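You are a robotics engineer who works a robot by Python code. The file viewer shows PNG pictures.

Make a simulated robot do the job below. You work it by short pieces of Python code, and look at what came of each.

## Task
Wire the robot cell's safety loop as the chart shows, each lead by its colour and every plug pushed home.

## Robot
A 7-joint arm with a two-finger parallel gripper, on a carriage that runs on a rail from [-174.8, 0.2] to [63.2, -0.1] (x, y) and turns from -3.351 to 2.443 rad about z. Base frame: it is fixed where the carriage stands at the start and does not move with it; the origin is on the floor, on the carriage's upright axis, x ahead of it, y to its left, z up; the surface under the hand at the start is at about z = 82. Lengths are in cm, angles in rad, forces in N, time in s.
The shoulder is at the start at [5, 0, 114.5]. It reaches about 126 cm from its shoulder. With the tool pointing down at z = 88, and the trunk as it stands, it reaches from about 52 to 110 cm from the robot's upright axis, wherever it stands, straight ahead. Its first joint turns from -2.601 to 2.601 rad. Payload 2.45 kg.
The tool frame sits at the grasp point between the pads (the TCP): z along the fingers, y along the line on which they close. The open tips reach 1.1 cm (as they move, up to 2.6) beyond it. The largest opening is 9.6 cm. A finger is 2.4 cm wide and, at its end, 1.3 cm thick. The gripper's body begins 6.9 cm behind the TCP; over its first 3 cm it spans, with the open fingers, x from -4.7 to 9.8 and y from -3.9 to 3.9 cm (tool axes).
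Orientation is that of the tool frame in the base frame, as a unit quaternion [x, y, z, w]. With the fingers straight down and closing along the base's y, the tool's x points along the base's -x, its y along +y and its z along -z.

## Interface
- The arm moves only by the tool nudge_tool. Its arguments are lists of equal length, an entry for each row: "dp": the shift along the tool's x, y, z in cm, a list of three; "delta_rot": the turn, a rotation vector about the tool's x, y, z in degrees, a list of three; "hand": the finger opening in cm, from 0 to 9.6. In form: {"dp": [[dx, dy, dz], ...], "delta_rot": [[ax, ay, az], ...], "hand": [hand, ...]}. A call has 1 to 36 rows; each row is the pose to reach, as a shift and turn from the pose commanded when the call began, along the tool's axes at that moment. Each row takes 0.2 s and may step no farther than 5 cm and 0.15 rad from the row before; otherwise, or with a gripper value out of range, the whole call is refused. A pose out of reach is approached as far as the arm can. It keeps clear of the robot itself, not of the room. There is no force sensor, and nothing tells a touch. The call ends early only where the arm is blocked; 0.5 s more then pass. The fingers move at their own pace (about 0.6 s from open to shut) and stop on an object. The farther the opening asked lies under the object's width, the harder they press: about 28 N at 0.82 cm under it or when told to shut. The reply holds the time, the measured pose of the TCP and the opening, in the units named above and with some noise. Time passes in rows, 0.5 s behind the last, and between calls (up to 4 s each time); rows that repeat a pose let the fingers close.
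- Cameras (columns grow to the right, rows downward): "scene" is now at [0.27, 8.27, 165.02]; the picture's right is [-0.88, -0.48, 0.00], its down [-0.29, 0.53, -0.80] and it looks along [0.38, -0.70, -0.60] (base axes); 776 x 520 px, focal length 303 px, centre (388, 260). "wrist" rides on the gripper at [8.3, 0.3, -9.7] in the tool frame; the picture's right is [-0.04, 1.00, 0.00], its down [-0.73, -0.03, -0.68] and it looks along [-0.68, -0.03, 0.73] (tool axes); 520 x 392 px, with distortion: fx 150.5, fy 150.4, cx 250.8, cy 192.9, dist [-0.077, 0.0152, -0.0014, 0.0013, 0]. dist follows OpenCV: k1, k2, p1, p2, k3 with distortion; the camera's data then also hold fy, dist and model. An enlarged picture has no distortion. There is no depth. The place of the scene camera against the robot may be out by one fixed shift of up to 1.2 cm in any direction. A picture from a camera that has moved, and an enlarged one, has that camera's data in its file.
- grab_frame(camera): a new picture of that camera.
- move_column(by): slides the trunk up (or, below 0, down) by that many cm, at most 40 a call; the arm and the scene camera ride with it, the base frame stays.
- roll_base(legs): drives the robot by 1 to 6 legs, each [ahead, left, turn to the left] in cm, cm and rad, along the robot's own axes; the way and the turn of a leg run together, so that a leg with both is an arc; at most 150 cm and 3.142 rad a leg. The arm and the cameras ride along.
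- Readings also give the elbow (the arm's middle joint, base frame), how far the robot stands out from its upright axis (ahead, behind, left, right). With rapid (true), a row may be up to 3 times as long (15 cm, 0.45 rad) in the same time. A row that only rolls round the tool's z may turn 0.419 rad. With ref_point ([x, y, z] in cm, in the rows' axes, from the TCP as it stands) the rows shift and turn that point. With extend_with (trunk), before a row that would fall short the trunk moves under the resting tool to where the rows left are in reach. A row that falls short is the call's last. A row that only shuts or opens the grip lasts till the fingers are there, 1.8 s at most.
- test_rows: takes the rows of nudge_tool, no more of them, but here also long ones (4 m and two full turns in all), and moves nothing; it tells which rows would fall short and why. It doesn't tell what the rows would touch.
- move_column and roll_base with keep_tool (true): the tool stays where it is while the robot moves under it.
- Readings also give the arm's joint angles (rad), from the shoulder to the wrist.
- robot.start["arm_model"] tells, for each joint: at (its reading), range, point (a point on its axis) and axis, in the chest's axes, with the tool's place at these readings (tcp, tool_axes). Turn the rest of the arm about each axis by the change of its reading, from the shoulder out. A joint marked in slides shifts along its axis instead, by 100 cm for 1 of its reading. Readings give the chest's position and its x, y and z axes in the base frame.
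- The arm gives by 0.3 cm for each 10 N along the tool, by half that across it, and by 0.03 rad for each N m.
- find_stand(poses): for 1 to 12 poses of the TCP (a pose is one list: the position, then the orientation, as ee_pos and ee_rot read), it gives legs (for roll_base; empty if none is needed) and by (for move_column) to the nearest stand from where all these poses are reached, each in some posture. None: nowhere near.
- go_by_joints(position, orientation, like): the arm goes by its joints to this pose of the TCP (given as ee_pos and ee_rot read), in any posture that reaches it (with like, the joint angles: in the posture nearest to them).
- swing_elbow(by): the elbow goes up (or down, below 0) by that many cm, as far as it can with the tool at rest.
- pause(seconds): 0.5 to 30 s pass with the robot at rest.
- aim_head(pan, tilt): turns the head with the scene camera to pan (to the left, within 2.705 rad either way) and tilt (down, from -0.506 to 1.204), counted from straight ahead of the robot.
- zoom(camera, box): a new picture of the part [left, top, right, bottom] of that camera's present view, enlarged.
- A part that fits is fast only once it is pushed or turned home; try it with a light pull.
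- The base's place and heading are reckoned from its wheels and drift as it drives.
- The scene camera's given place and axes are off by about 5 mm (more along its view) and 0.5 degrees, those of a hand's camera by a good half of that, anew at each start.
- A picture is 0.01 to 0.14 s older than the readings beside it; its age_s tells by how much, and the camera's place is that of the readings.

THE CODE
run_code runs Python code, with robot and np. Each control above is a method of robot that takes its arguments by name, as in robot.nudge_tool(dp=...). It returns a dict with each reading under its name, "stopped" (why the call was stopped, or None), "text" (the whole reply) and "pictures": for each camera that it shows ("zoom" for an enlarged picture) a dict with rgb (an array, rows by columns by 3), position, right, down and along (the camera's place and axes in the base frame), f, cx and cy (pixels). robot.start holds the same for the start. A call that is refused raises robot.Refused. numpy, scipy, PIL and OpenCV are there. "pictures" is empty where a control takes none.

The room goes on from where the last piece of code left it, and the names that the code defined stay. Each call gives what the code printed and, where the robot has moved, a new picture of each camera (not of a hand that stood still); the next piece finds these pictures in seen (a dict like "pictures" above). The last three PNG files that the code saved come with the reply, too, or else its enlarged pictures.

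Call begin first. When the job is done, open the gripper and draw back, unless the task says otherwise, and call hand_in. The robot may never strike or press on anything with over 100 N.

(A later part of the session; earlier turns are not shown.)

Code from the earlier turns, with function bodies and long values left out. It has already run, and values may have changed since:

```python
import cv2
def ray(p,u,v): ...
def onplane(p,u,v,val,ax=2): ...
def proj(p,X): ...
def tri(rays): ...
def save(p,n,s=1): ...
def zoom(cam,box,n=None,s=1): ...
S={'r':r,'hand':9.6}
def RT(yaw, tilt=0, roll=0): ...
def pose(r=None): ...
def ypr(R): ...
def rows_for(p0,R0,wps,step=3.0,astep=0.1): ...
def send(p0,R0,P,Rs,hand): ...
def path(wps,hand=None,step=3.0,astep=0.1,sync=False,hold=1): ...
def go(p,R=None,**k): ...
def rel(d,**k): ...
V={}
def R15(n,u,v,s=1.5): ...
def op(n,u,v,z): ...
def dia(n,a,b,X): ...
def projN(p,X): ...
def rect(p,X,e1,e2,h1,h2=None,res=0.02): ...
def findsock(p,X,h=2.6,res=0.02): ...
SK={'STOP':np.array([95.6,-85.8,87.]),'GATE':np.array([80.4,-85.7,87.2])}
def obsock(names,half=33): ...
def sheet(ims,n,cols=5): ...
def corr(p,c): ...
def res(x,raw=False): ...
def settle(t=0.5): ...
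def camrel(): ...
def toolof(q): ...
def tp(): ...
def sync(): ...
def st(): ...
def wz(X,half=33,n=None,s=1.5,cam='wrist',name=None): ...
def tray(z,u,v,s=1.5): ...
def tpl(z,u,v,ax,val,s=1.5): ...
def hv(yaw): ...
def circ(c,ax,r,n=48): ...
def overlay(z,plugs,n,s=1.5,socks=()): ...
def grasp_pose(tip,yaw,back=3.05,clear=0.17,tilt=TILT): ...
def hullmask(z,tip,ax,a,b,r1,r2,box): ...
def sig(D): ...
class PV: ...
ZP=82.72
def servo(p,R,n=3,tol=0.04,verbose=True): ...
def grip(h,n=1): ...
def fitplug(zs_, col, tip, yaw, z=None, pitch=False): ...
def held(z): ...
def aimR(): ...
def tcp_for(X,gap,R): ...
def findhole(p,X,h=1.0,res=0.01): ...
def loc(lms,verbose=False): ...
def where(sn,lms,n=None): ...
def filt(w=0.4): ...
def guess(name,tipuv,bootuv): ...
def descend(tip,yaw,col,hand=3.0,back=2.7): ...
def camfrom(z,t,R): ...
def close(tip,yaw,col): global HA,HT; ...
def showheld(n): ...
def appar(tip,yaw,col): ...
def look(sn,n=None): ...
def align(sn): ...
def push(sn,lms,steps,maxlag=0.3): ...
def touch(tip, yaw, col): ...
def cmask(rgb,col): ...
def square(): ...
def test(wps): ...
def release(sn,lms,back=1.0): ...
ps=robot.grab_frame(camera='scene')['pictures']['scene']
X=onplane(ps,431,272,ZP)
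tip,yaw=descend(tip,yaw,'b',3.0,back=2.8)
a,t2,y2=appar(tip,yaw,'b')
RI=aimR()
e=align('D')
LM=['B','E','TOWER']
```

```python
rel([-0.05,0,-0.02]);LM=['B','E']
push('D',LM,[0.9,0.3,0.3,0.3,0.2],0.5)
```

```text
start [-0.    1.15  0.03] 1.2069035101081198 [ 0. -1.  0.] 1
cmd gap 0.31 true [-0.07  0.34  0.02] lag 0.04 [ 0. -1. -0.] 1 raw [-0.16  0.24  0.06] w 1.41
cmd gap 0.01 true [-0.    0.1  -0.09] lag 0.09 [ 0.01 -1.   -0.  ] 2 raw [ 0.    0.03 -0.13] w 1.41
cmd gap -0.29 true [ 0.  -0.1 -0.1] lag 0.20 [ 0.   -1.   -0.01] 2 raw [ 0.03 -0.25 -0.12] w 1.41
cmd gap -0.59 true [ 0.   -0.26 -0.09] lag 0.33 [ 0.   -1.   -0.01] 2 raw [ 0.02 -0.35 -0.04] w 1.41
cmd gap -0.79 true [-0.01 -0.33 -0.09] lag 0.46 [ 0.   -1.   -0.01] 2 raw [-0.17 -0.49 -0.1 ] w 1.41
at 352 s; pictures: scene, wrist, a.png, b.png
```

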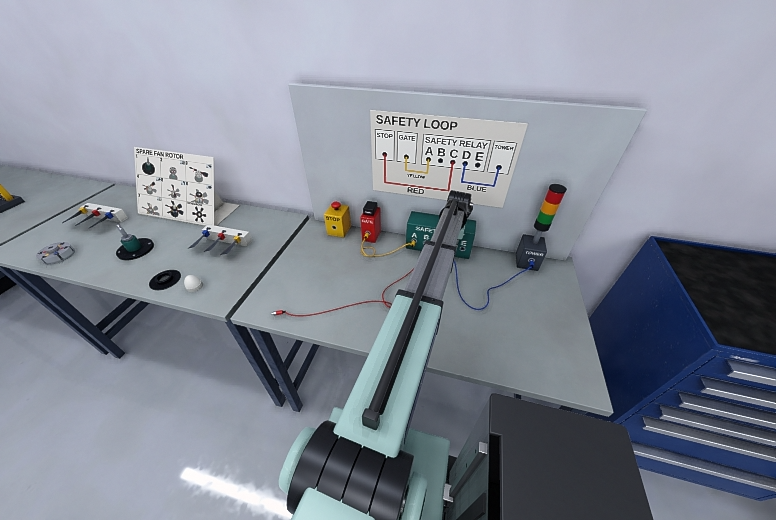

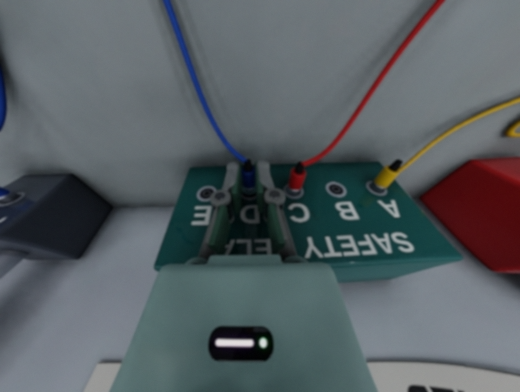

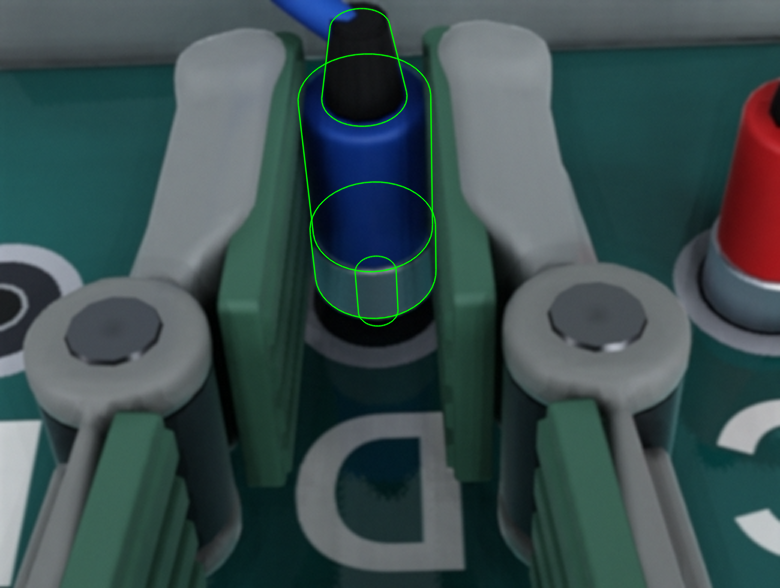

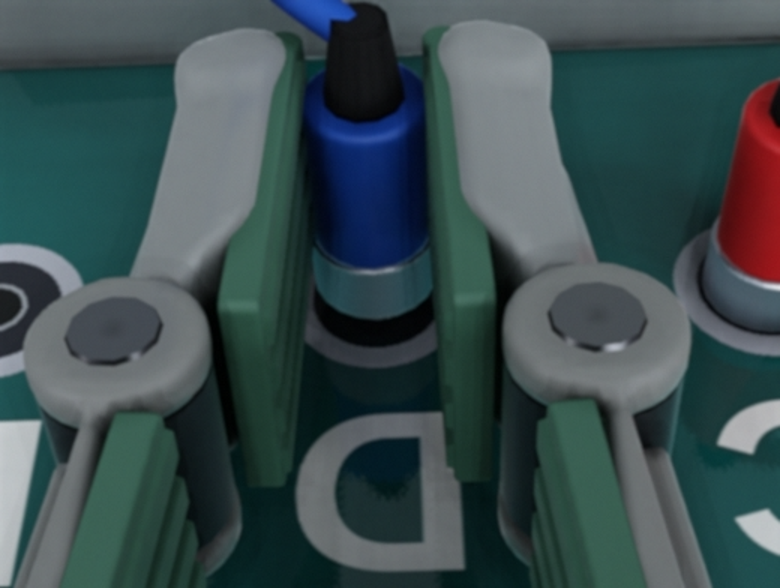

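```python
push('D',LM,[0.2,0.2,0.15,0.1],0.75)
```

```text
cmd gap -0.99 true [ 0.  -0.4 -0.1] lag 0.59 [ 0.   -1.   -0.02] 2 raw [ 0.01 -0.53 -0.12] w 1.41
cmd gap -1.19 true [-0.01 -0.77 -0.09] lag 0.42 [ 0.   -1.   -0.01] 2 raw [ 0.   -0.82 -0.07] w 1.41
cmd gap -1.34 true [-0.01 -0.82 -0.09] lag 0.53 [ 0.   -1.   -0.01] 2 raw [-0.01 -0.85 -0.06] w 1.41
cmd gap -1.44 true [-0.   -0.82 -0.09] lag 0.63 [ 0.   -1.   -0.02] 2 raw [-0.   -0.89 -0.05] w 1.41
at 354 s; pictures: scene, wrist, a.png, b.png
```

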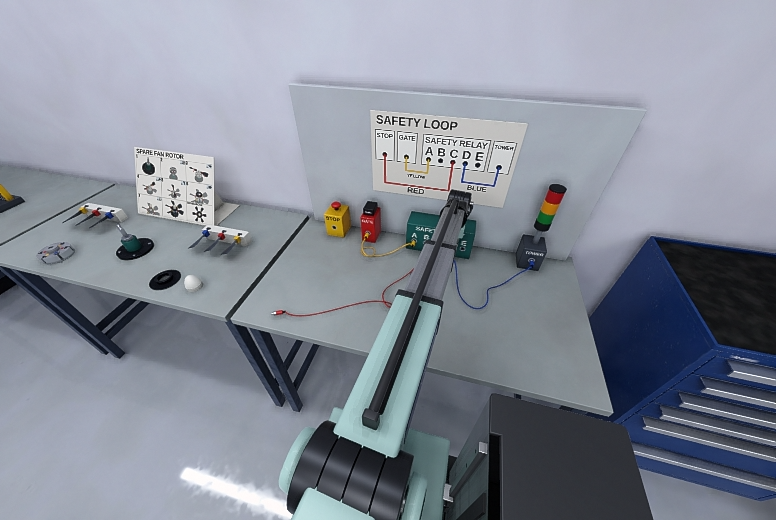

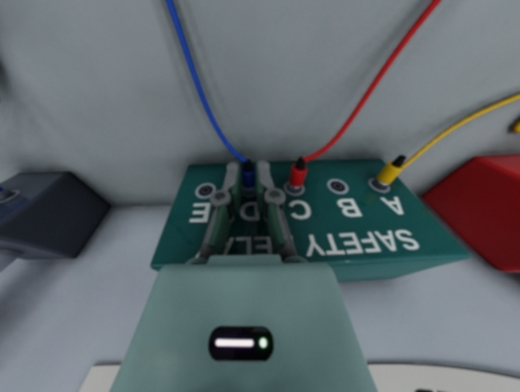

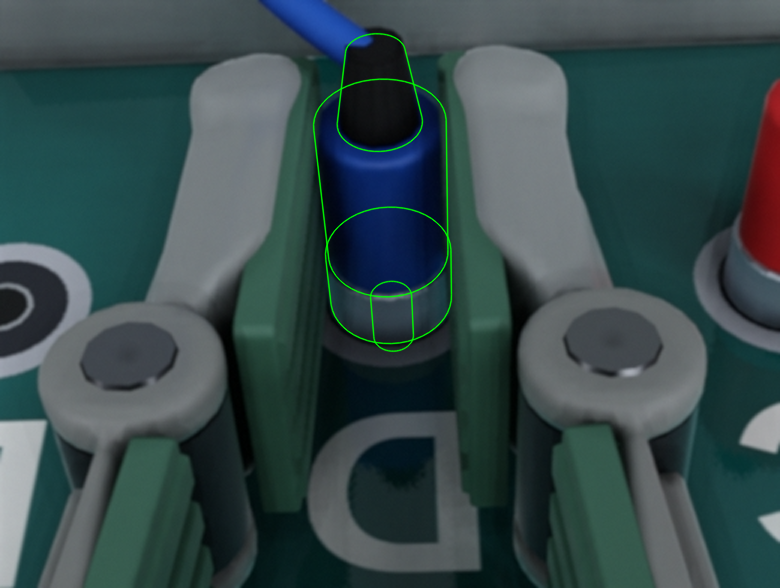

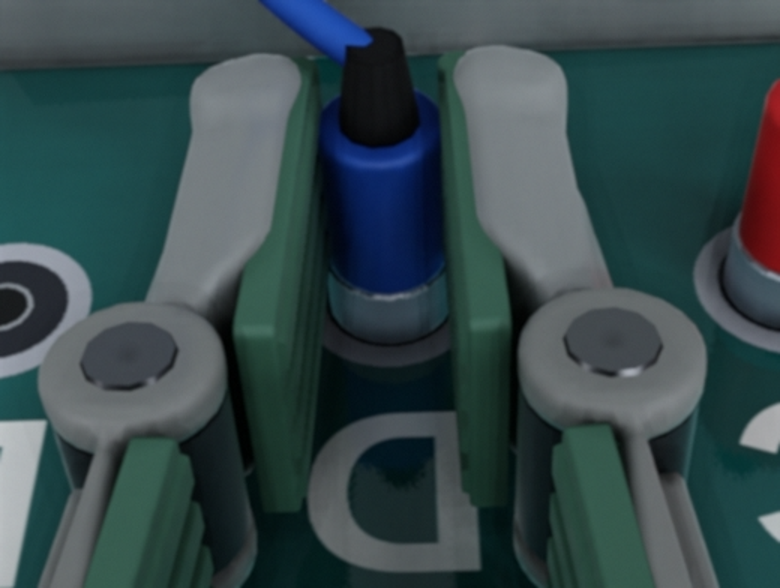

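```python
release('D',LM,0.5)
ps=robot.grab_frame(camera='scene')['pictures']['scene']
X=onplane(ps,279,313,ZP)+[-0.8,0,0];print(X)
path([([70,-62,99],RT(-40,0)),([X[0],X[1],93],RT(10,0))]);filt(0.6)
z=wz(X,45,'b.png',name='p1')
```

```text
cmd gap -0.82 true [-0.01 -0.81 -0.08] lag 0.01 [ 0.   -1.   -0.01] 2 raw [ 0.   -0.87 -0.09] w 1.41
cmd gap -0.67 true [-0.01 -0.81 -0.08] lag -0.14 [ 0. -1. -0.] 2 raw [-0.07 -0.87 -0.12] w 1.41
cmd gap -0.82 true [-0.01 -0.81 -0.08] lag 0.01 [ 0. -1. -0.] 2 raw [-0.07 -0.87 -0.12] w 1.41
[ 96.69 -41.91  82.72]
at 364 s; pictures: scene, wrist, a.png, c.png, b.png
```

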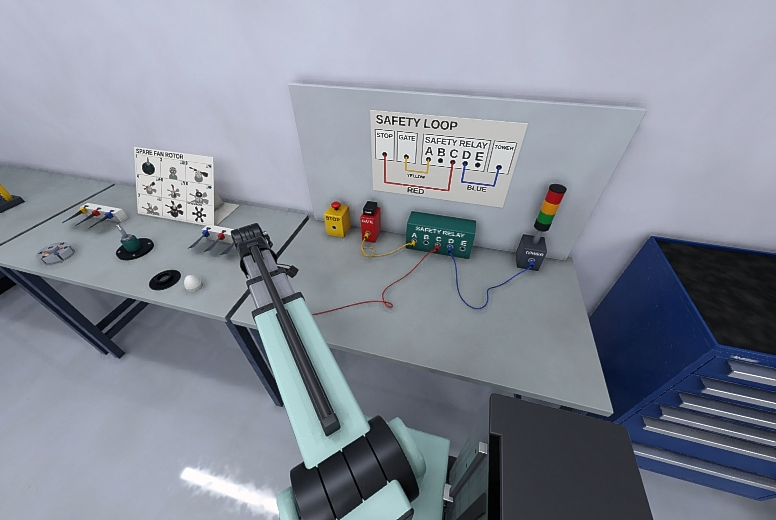

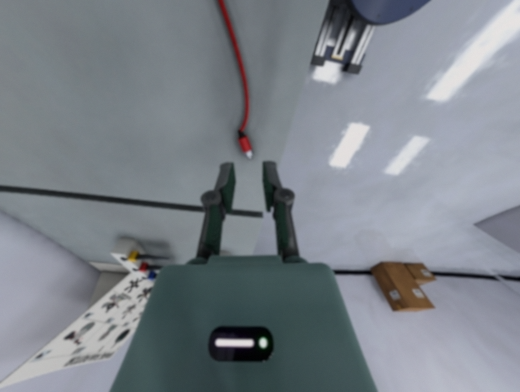

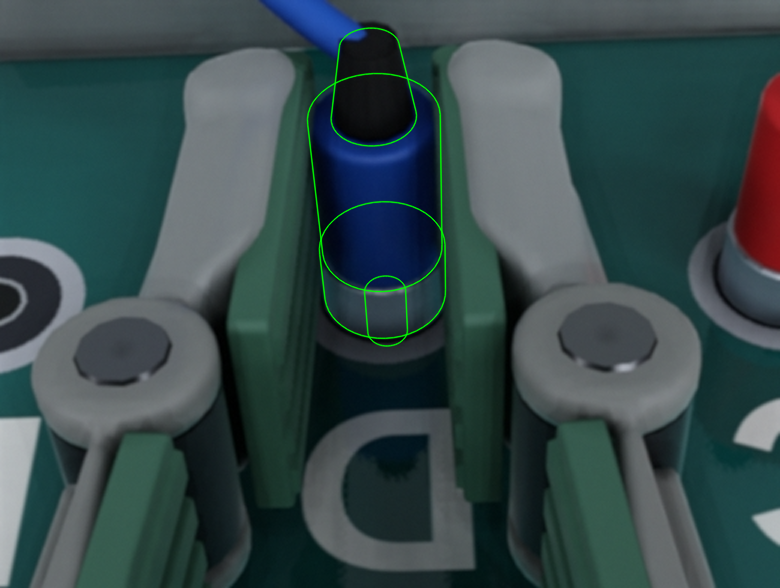

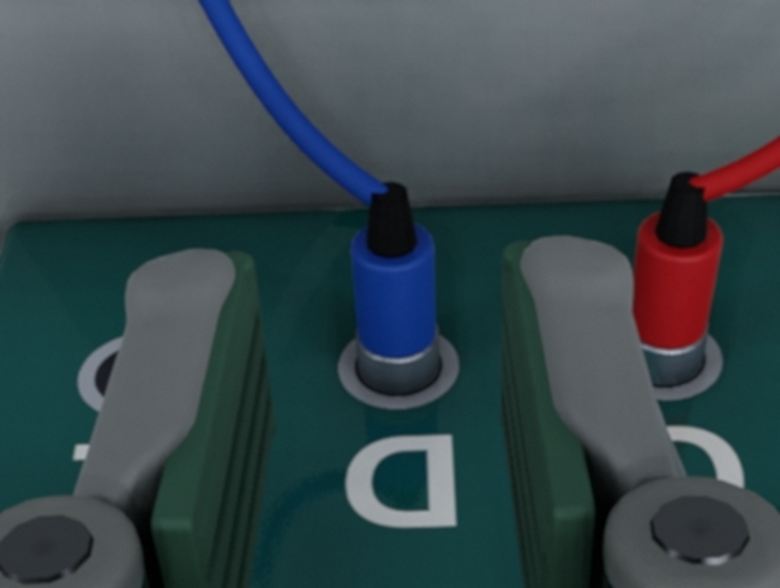

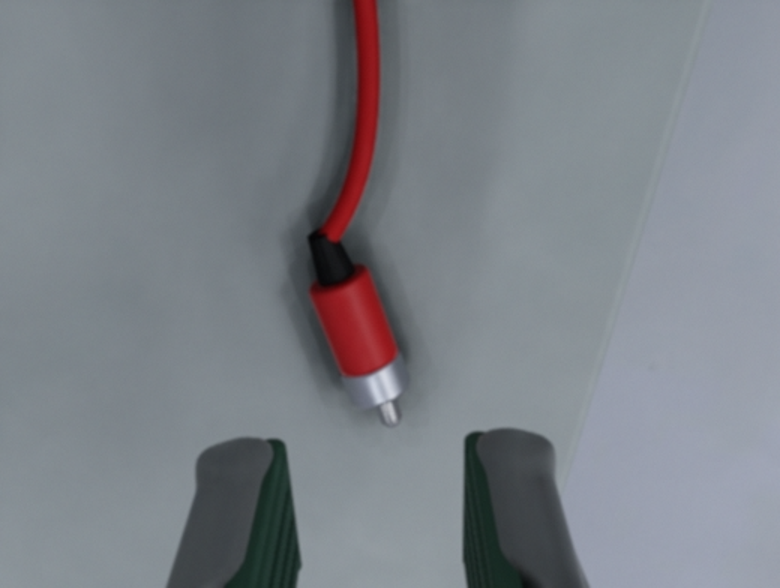

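```python
TILT=12
tip,yaw=guess('p1',(392,424),(323,238))
tip,yaw,e=fitplug([V['p1']],'r',tip,yaw,ZP);print(tip,yaw,e)
tip,yaw=descend(tip,yaw,'r',3.0,back=2.8)
a,t2,y2=appar(tip,yaw,'r');print(a,t2,y2)
if np.linalg.norm(t2-tip)<0.5 and S['cmd'][0][2]<85:
    rel([0,0,-0.1]);st()
    close(tip,yaw,'r');square()
    rel([0,0,2],step=0.5);print(S['r']['width'])
    showheld('c.png')
```

```text
len 4.596020631867796
[ 99.48 -41.53  82.72] 26.827198347199143 0.06446042441534432
[-0.09  0.16 -0.02]
[0.02 0.1  0.01]
refit [ 99.4  -41.42  82.72] 27.11657661634613 0.12393904932412701
[-0.05  0.08  0.07]
[ 0.02  0.04 -0.01]
cam-pos [ 96.49 -42.79  84.91] [27.31 11.99 -0.26] | ee [ 96.53 -43.05  84.98] w 2.96 | cmd [ 96.5  -42.9   84.91] [26.97 12.    0.  ] t 368.1
0.05215901598010118 [ 99.52 -41.52  82.72] 26.2758611990499
cam-pos [ 96.39 -42.96  84.78] [27.24 12.   -0.35] | ee [ 96.47 -43.05  84.8 ] w 2.96 | cmd [ 96.5  -42.9   84.81] [26.97 12.    0.  ] t 368.6
cam-pos [ 96.36 -42.94  84.77] [27.22 11.97 -0.2 ] | ee [ 96.45 -43.03  84.79] w 1.4 | cmd [ 96.5  -42.9   84.81] [26.97 12.    0.  ] t 370.6
[ 99.44 -41.49  82.72] 26.917636403877808 0.21739718710864675
HT [-2.75 -0.08  2.72] [-0.98 -0.    0.21]
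1.4
at 372 s; pictures: scene, wrist, b.png, a.png, c.png
```

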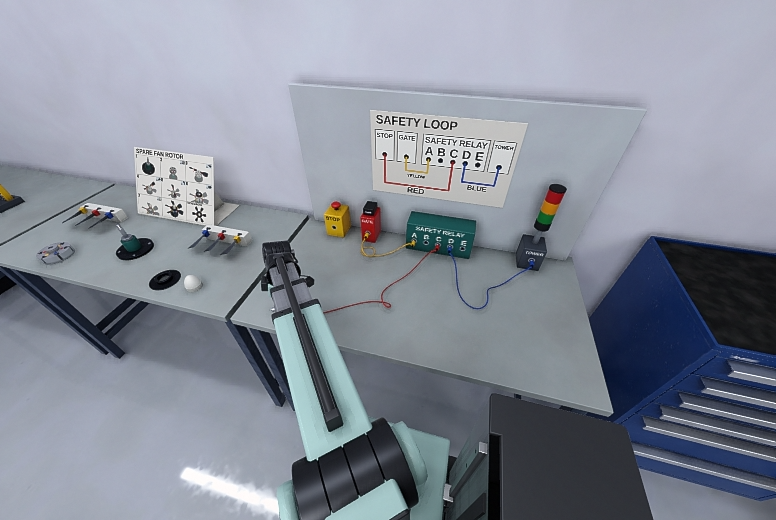

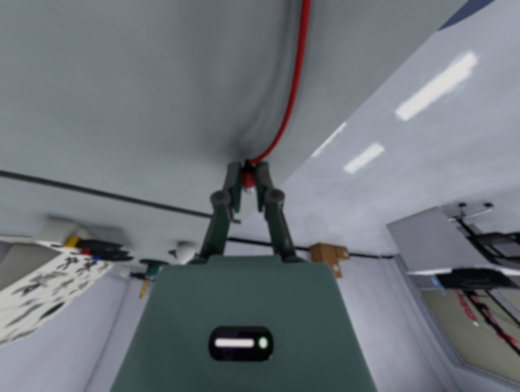

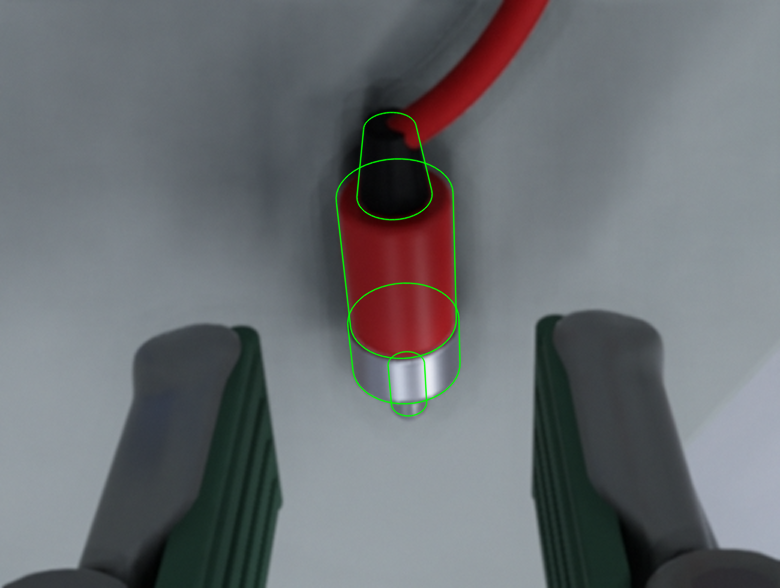

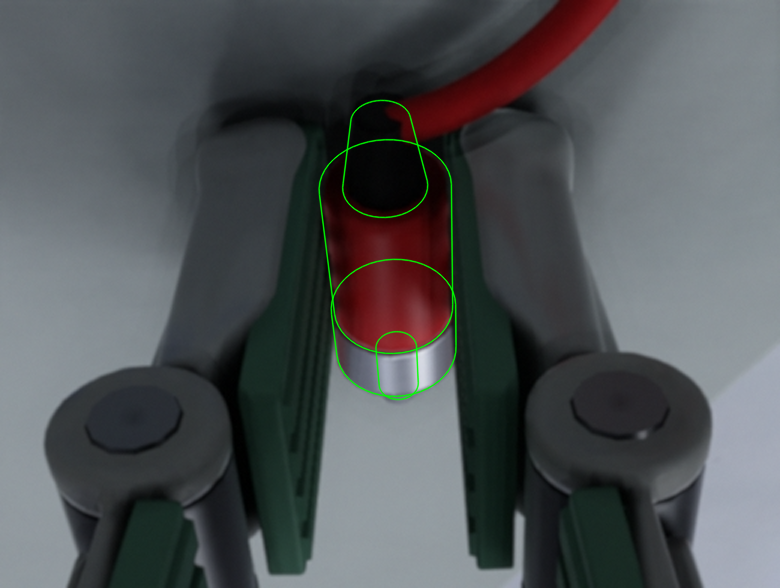

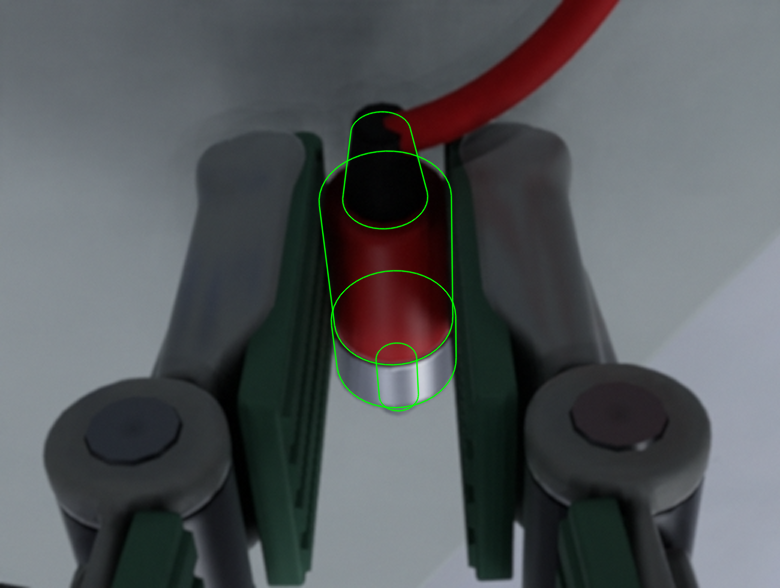

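```python
RI=aimR()
path([([96,-47,90],RT(10,TILT)),([97,-60,91],RT(-45,TILT)),([95,-73,90],RI)],step=1.8);filt()
assert S['r']['width']>1.3
e=align('STOP')
```

```text
[ 0.11 -0.05  0.11]
[-0.03  0.01 -0.14]
[-0.03  0.04 -0.03]
[-0.05  0.08  0.06]
STOP hole-nominal [0.04 0.   0.01] q 0.97 | tip-hole [-0.05  2.22  0.01] w 1.4
[ 0.01 -0.03  0.02]
STOP hole-nominal [ 0.04  0.   -0.03] q 0.95 | tip-hole [0.   1.69 0.05] w 1.4
[ 0.08 -0.04  0.07]
STOP hole-nominal [0.03 0.   0.07] q 0.95 | tip-hole [ 0.03  1.19 -0.09] w 1.4
at 381 s; pictures: scene, wrist, a.png
```

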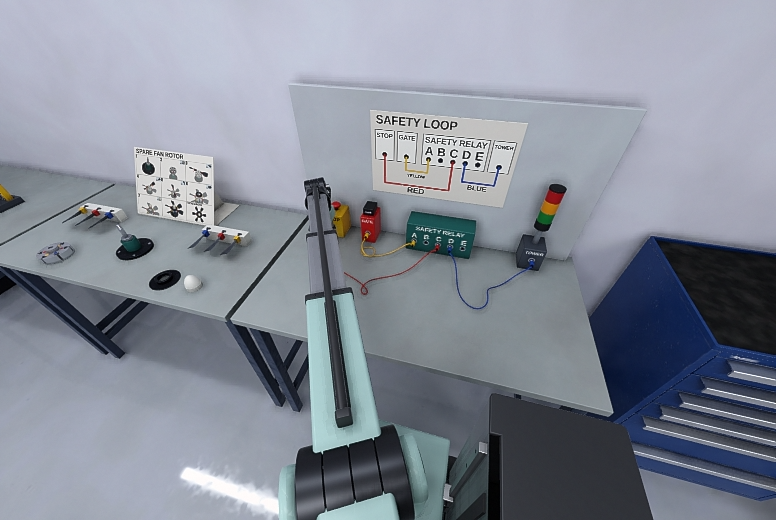

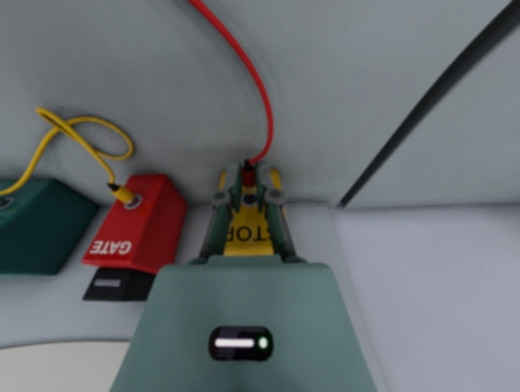

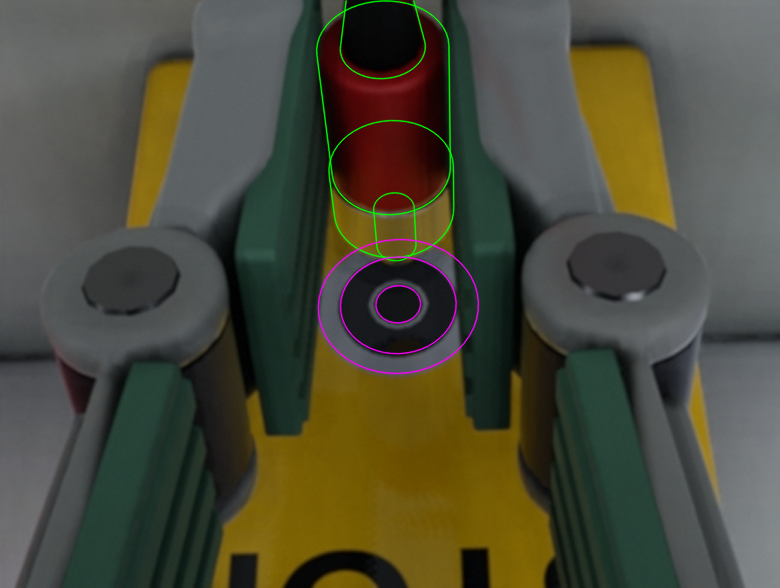

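```python
rel([-0.02,0,0.06]);e,q=look('STOP');LM=['GATE']
push('STOP',LM,[0.9,0.3,0.3,0.3,0.2],0.6)
```

```text
STOP hole-nominal [0.01 0.   0.03] q 0.93 | tip-hole [0.03 1.19 0.01] w 1.4
start [0.15 1.11 0.09] 1.1917729251356093 [ 0. -1. -0.] 0
cmd gap 0.29 true [-0.02  0.34 -0.05] lag 0.05 [ 0. -1. -0.] 0 raw [0.13 0.26 0.04] w 1.4
cmd gap -0.01 true [-0.12 -0.   -0.07] lag 0.01 [ 0. -1. -0.] 0 raw [ 0.03 -0.08  0.02] w 1.4
cmd gap -0.31 true [-0.09 -0.14 -0.13] lag 0.16 [ 0.   -1.   -0.01] 0 raw [ 0.07 -0.23 -0.04] w 1.4
cmd gap -0.61 true [-0.13 -0.26 -0.09] lag 0.35 [ 0.   -1.   -0.01] 0 raw [ 0.03 -0.34  0.  ] w 1.4
cmd gap -0.81 true [-0.05 -0.32 -0.03] lag 0.49 [ 0.   -1.   -0.01] 0 raw [ 0.1  -0.4   0.06] w 1.4
at 385 s; pictures: scene, wrist, a.png, b.png
```

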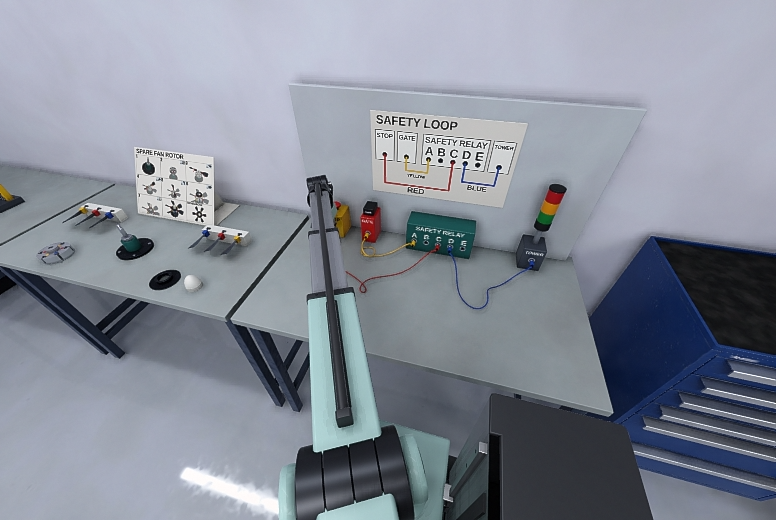

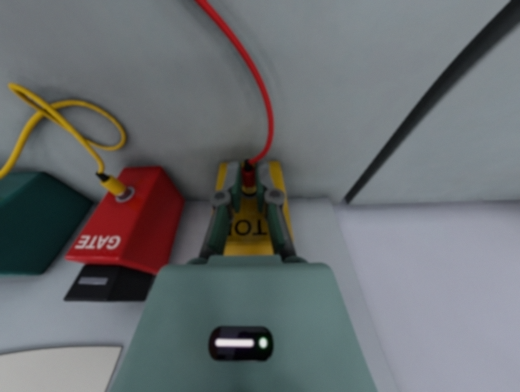

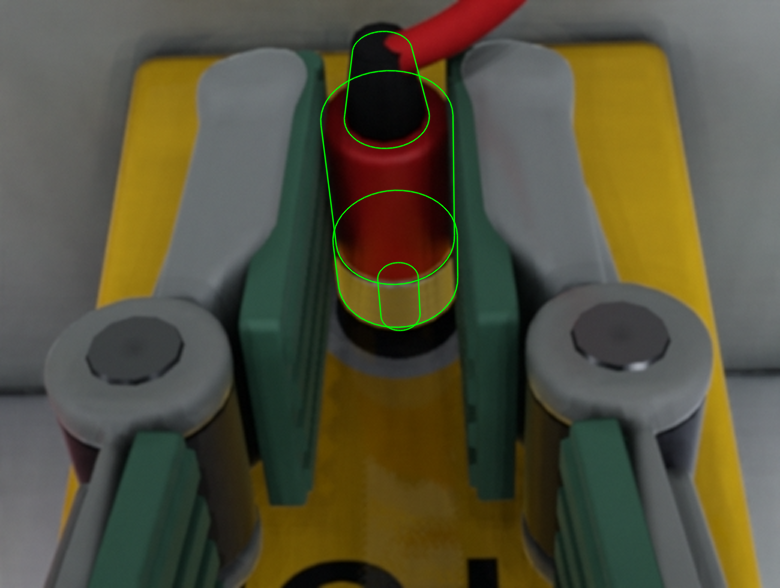

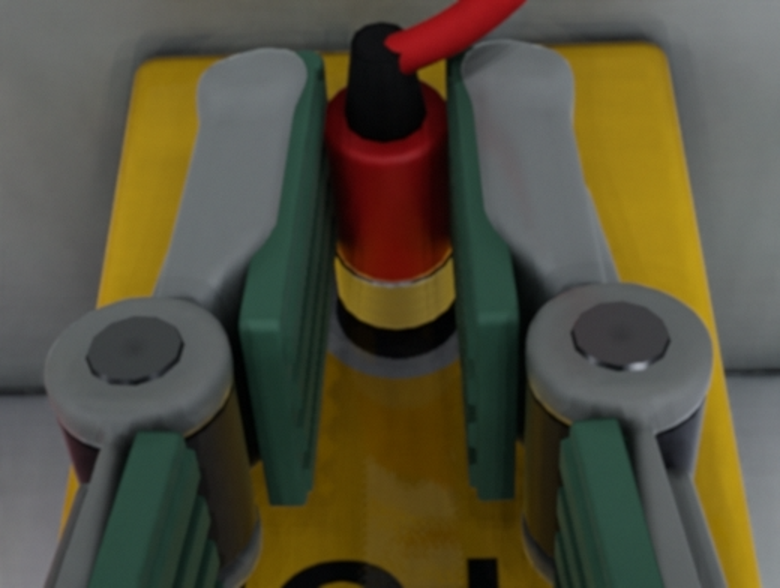

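```python
push('STOP',LM,[0.2,0.2,0.15,0.1],0.78)
```

```text
cmd gap -1.01 true [-0.12 -0.49 -0.1 ] lag 0.52 [ 0.   -1.   -0.01] 0 raw [ 0.03 -0.57 -0.01] w 1.4
cmd gap -1.21 true [-0.2  -0.73 -0.09] lag 0.47 [ 0.   -1.   -0.01] 0 raw [-0.05 -0.82  0.  ] w 1.4
cmd gap -1.36 true [-0.03 -0.83 -0.18] lag 0.53 [ 0.   -1.   -0.01] 0 raw [ 0.13 -0.91 -0.09] w 1.4
cmd gap -1.46 true [-0.04 -0.78 -0.11] lag 0.68 [ 0.   -1.   -0.02] 0 raw [ 0.11 -0.86 -0.02] w 1.4
at 387 s; pictures: scene, wrist, a.png, b.png
```

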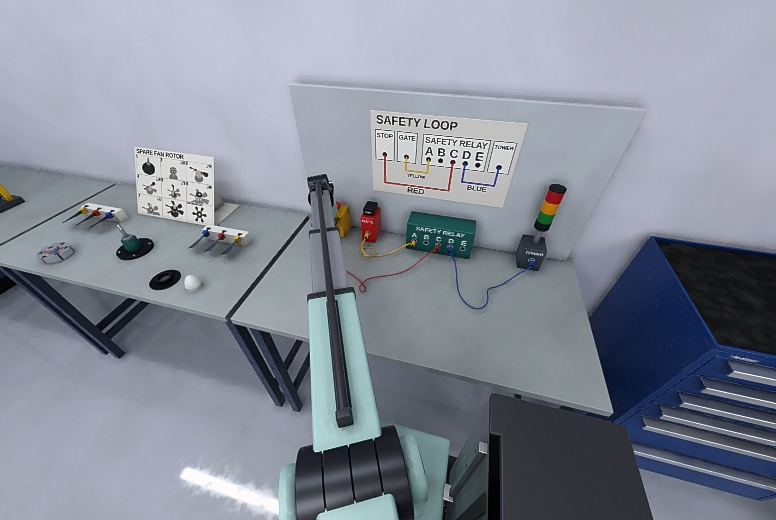

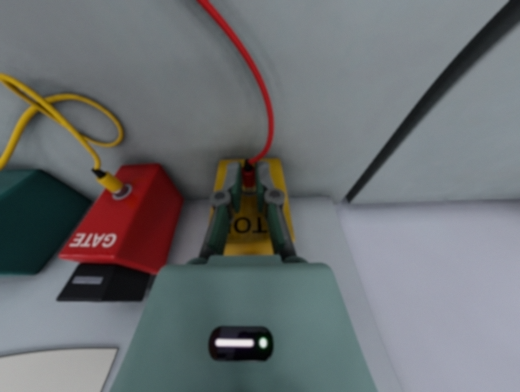

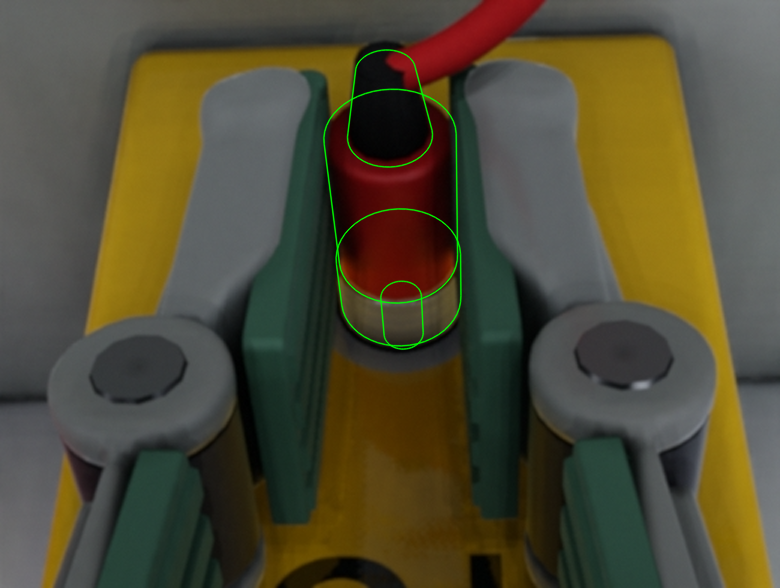

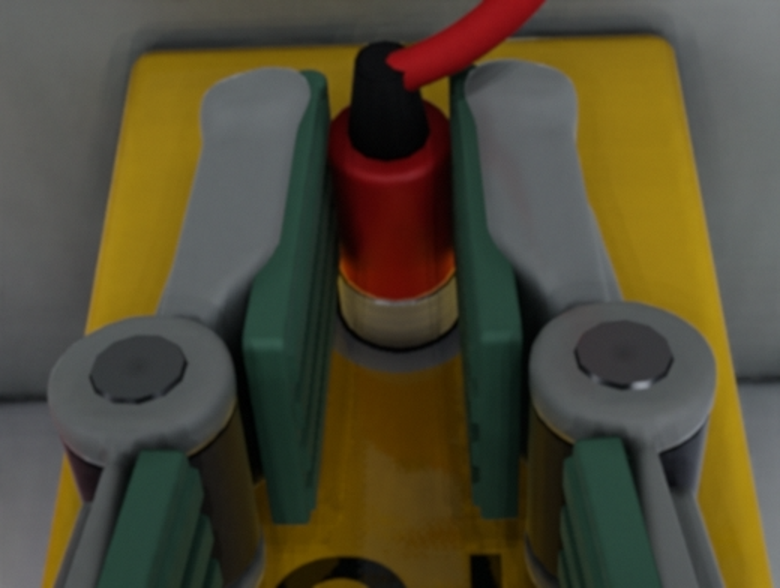

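```python
release('STOP',LM,1.0)
ims=[]
go([92,-72,104],RT(-90,0))
for names,p in [(['STOP','GATE'],[92,-78,104]),(['A','C','D'],[57,-78,104]),(['TOWER'],[22,-76,104])]:
    go(p,RT(0,-5))
    for n in names:
        z=wz(SK[n]+[0,1.2,0],33)
        u,v=projN(z,SK[n]+[0,1.2,0]).astype(int)
        im=cv2.copyMakeBorder(z['rgb'],150,150,150,150,cv2.BORDER_CONSTANT)[v+30:v+270,u+10:u+290]
        im=cv2.resize(im,None,fx=1.6,fy=1.6,interpolation=cv2.INTER_CUBIC);cv2.putText(im,n,(5,25),0,0.8,(0,255,0),2);ims.append(im)
sheet(ims,'a.png',3)
```

```text
cmd gap -0.82 true [-0.   -0.74 -0.14] lag 0.08 [ 0.   -1.   -0.01] 0 raw [ 0.15 -0.83 -0.05] w 1.4
cmd gap -0.67 true [-0.27 -0.85 -0.09] lag -0.18 [ 0. -1. -0.] 0 raw [-0.12 -0.93 -0.01] w 1.4
cmd gap -0.82 true [-0.27 -0.85 -0.09] lag -0.03 [ 0. -1. -0.] 0 raw [-0.12 -0.93  0.  ] w 1.4
at 404 s; pictures: scene, wrist, b.png, c.png, a.png
```

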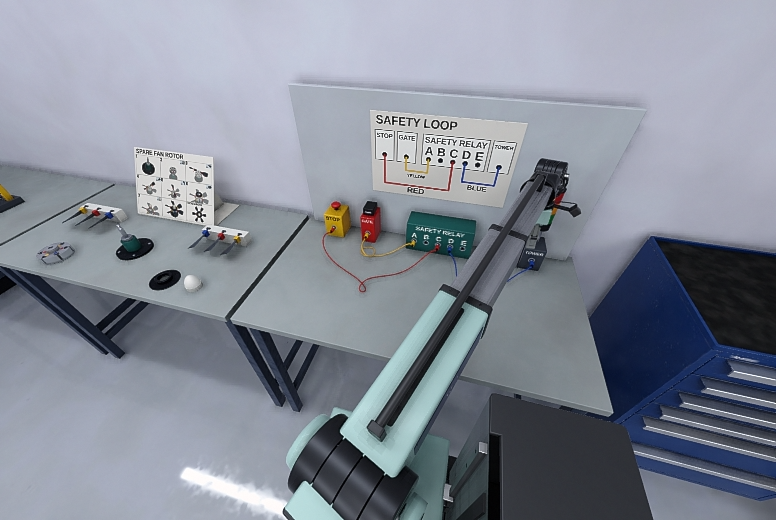

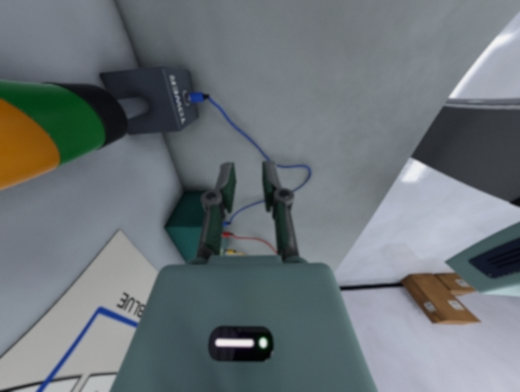

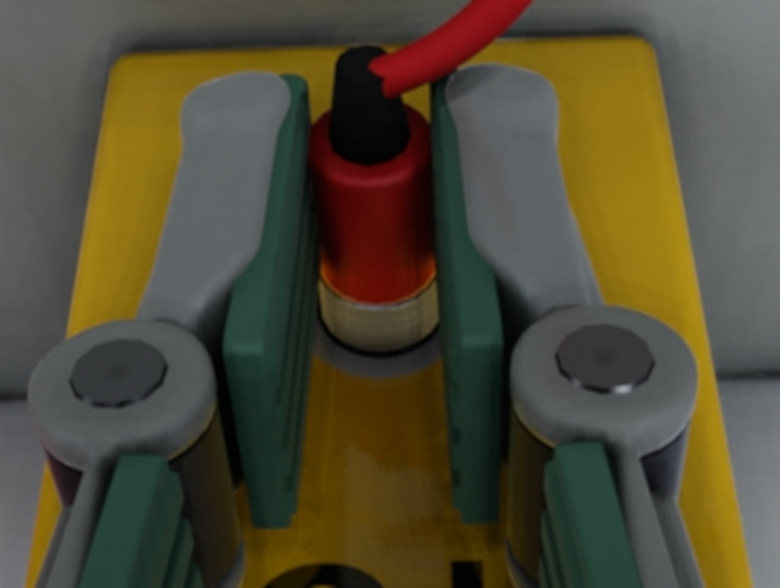

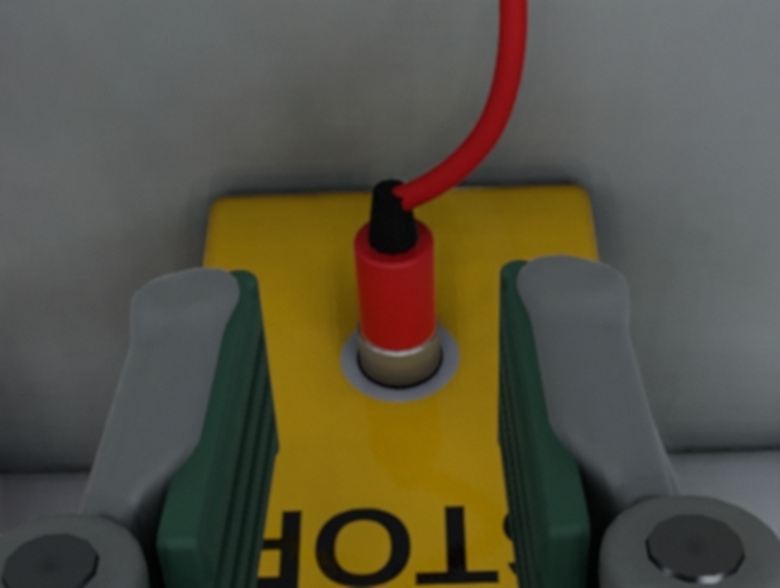

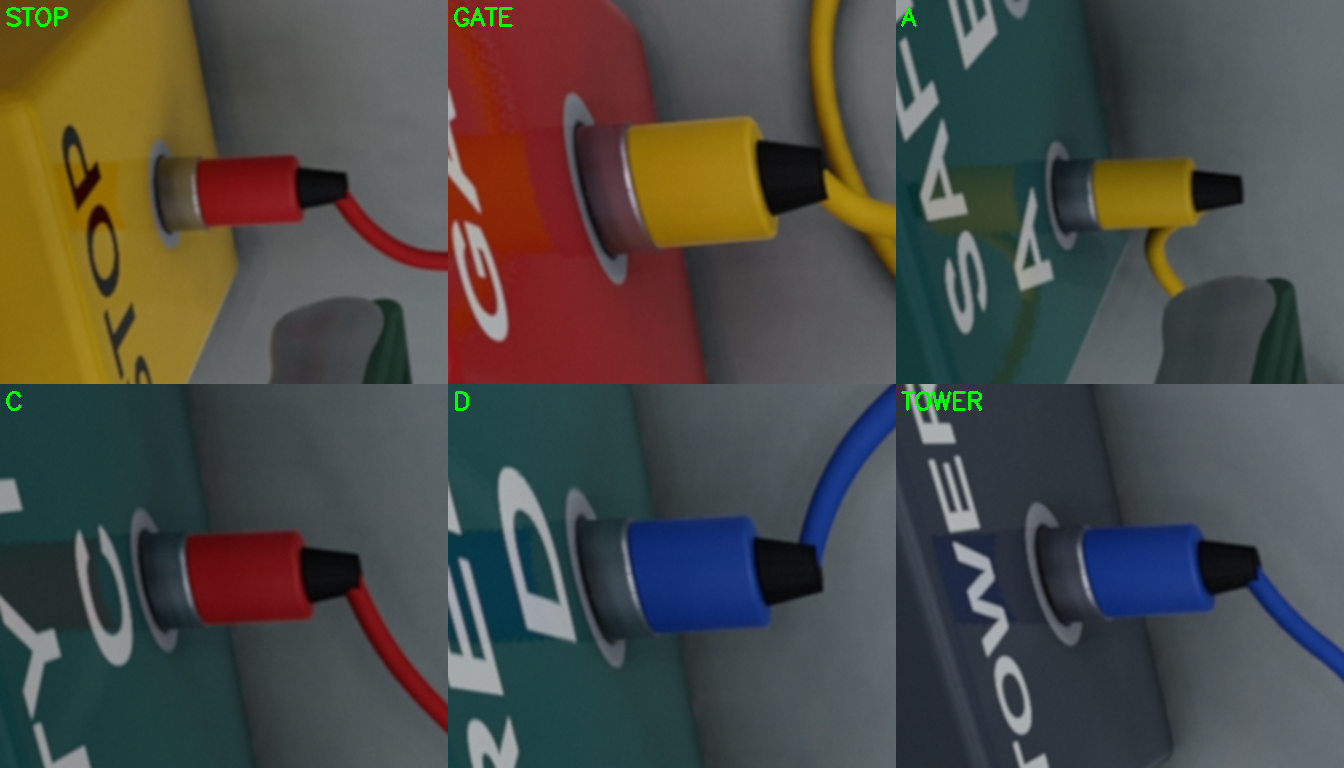

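```python
path([([30,-64,110],RT(0,0)),([70,-58,116],RT(0,0)),([100,-44,120],RT(0,0))])
grip(9.6,2);settle(3.0);print(S['r']['text'])
_=zoom('scene',[305,100,585,325],'a.png',1.6)
```

```text
t: 414.6
ee_pos: [100.14, -44.06, 119.86]
ee_rot: [0.001, 1.0, 0.0, -0.002]
width: 9.61
joint angles: [0.752, 1.969, 0.119, 0.119, -0.002, -1.972, -0.752]
elbow: [93.41, -37.41, 137.85]
trunk travel left (down, up): [-65.0, 6.0]
robot x, y, heading: [48.33, 0.37, -0.003]
stands out: [57.2, 244.1, 22.0, 50.9]
chest position: [48.32, -0.1, 114.55]
chest axes: [[1.0, 0.0001, 0.0], [-0.0001, 1.0, 0.0], [0.0, 0.0, 1.0]]
head pan, tilt: [-1.302, 0.749]
at 415 s; pictures: scene, wrist, a.png
```

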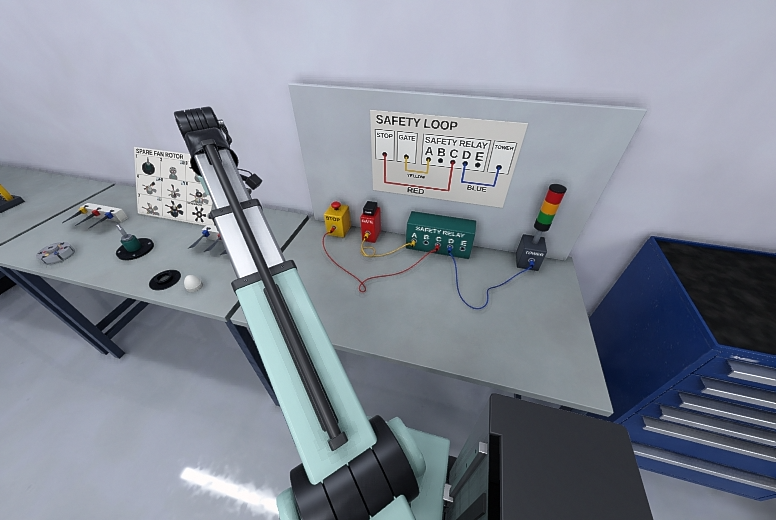

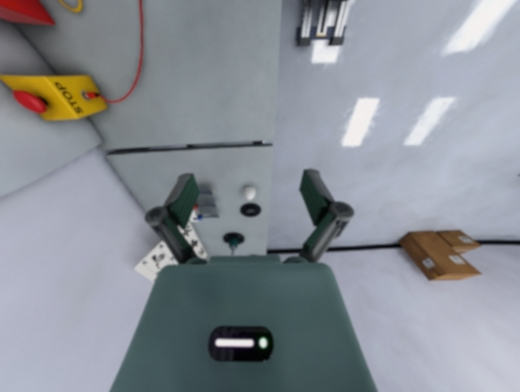

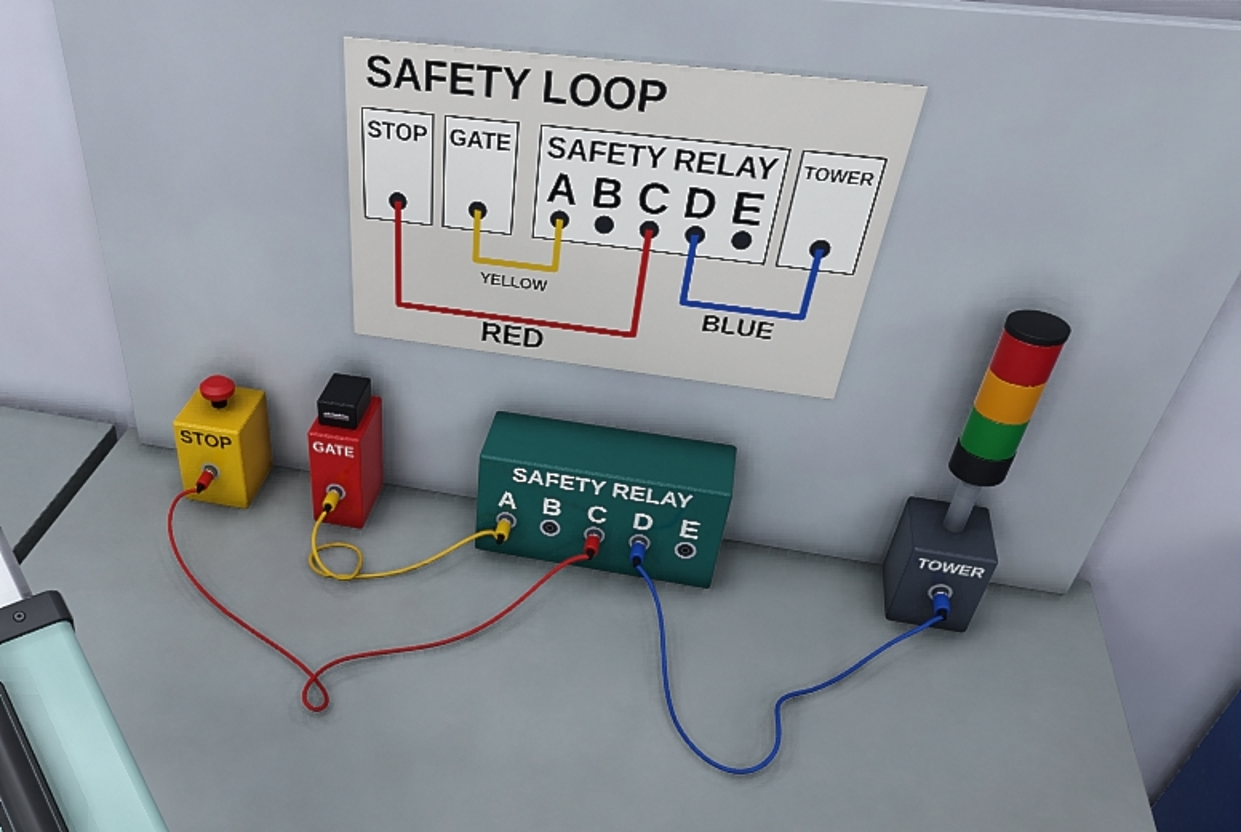

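Request:
hand_in()

```text
Handed in.
```

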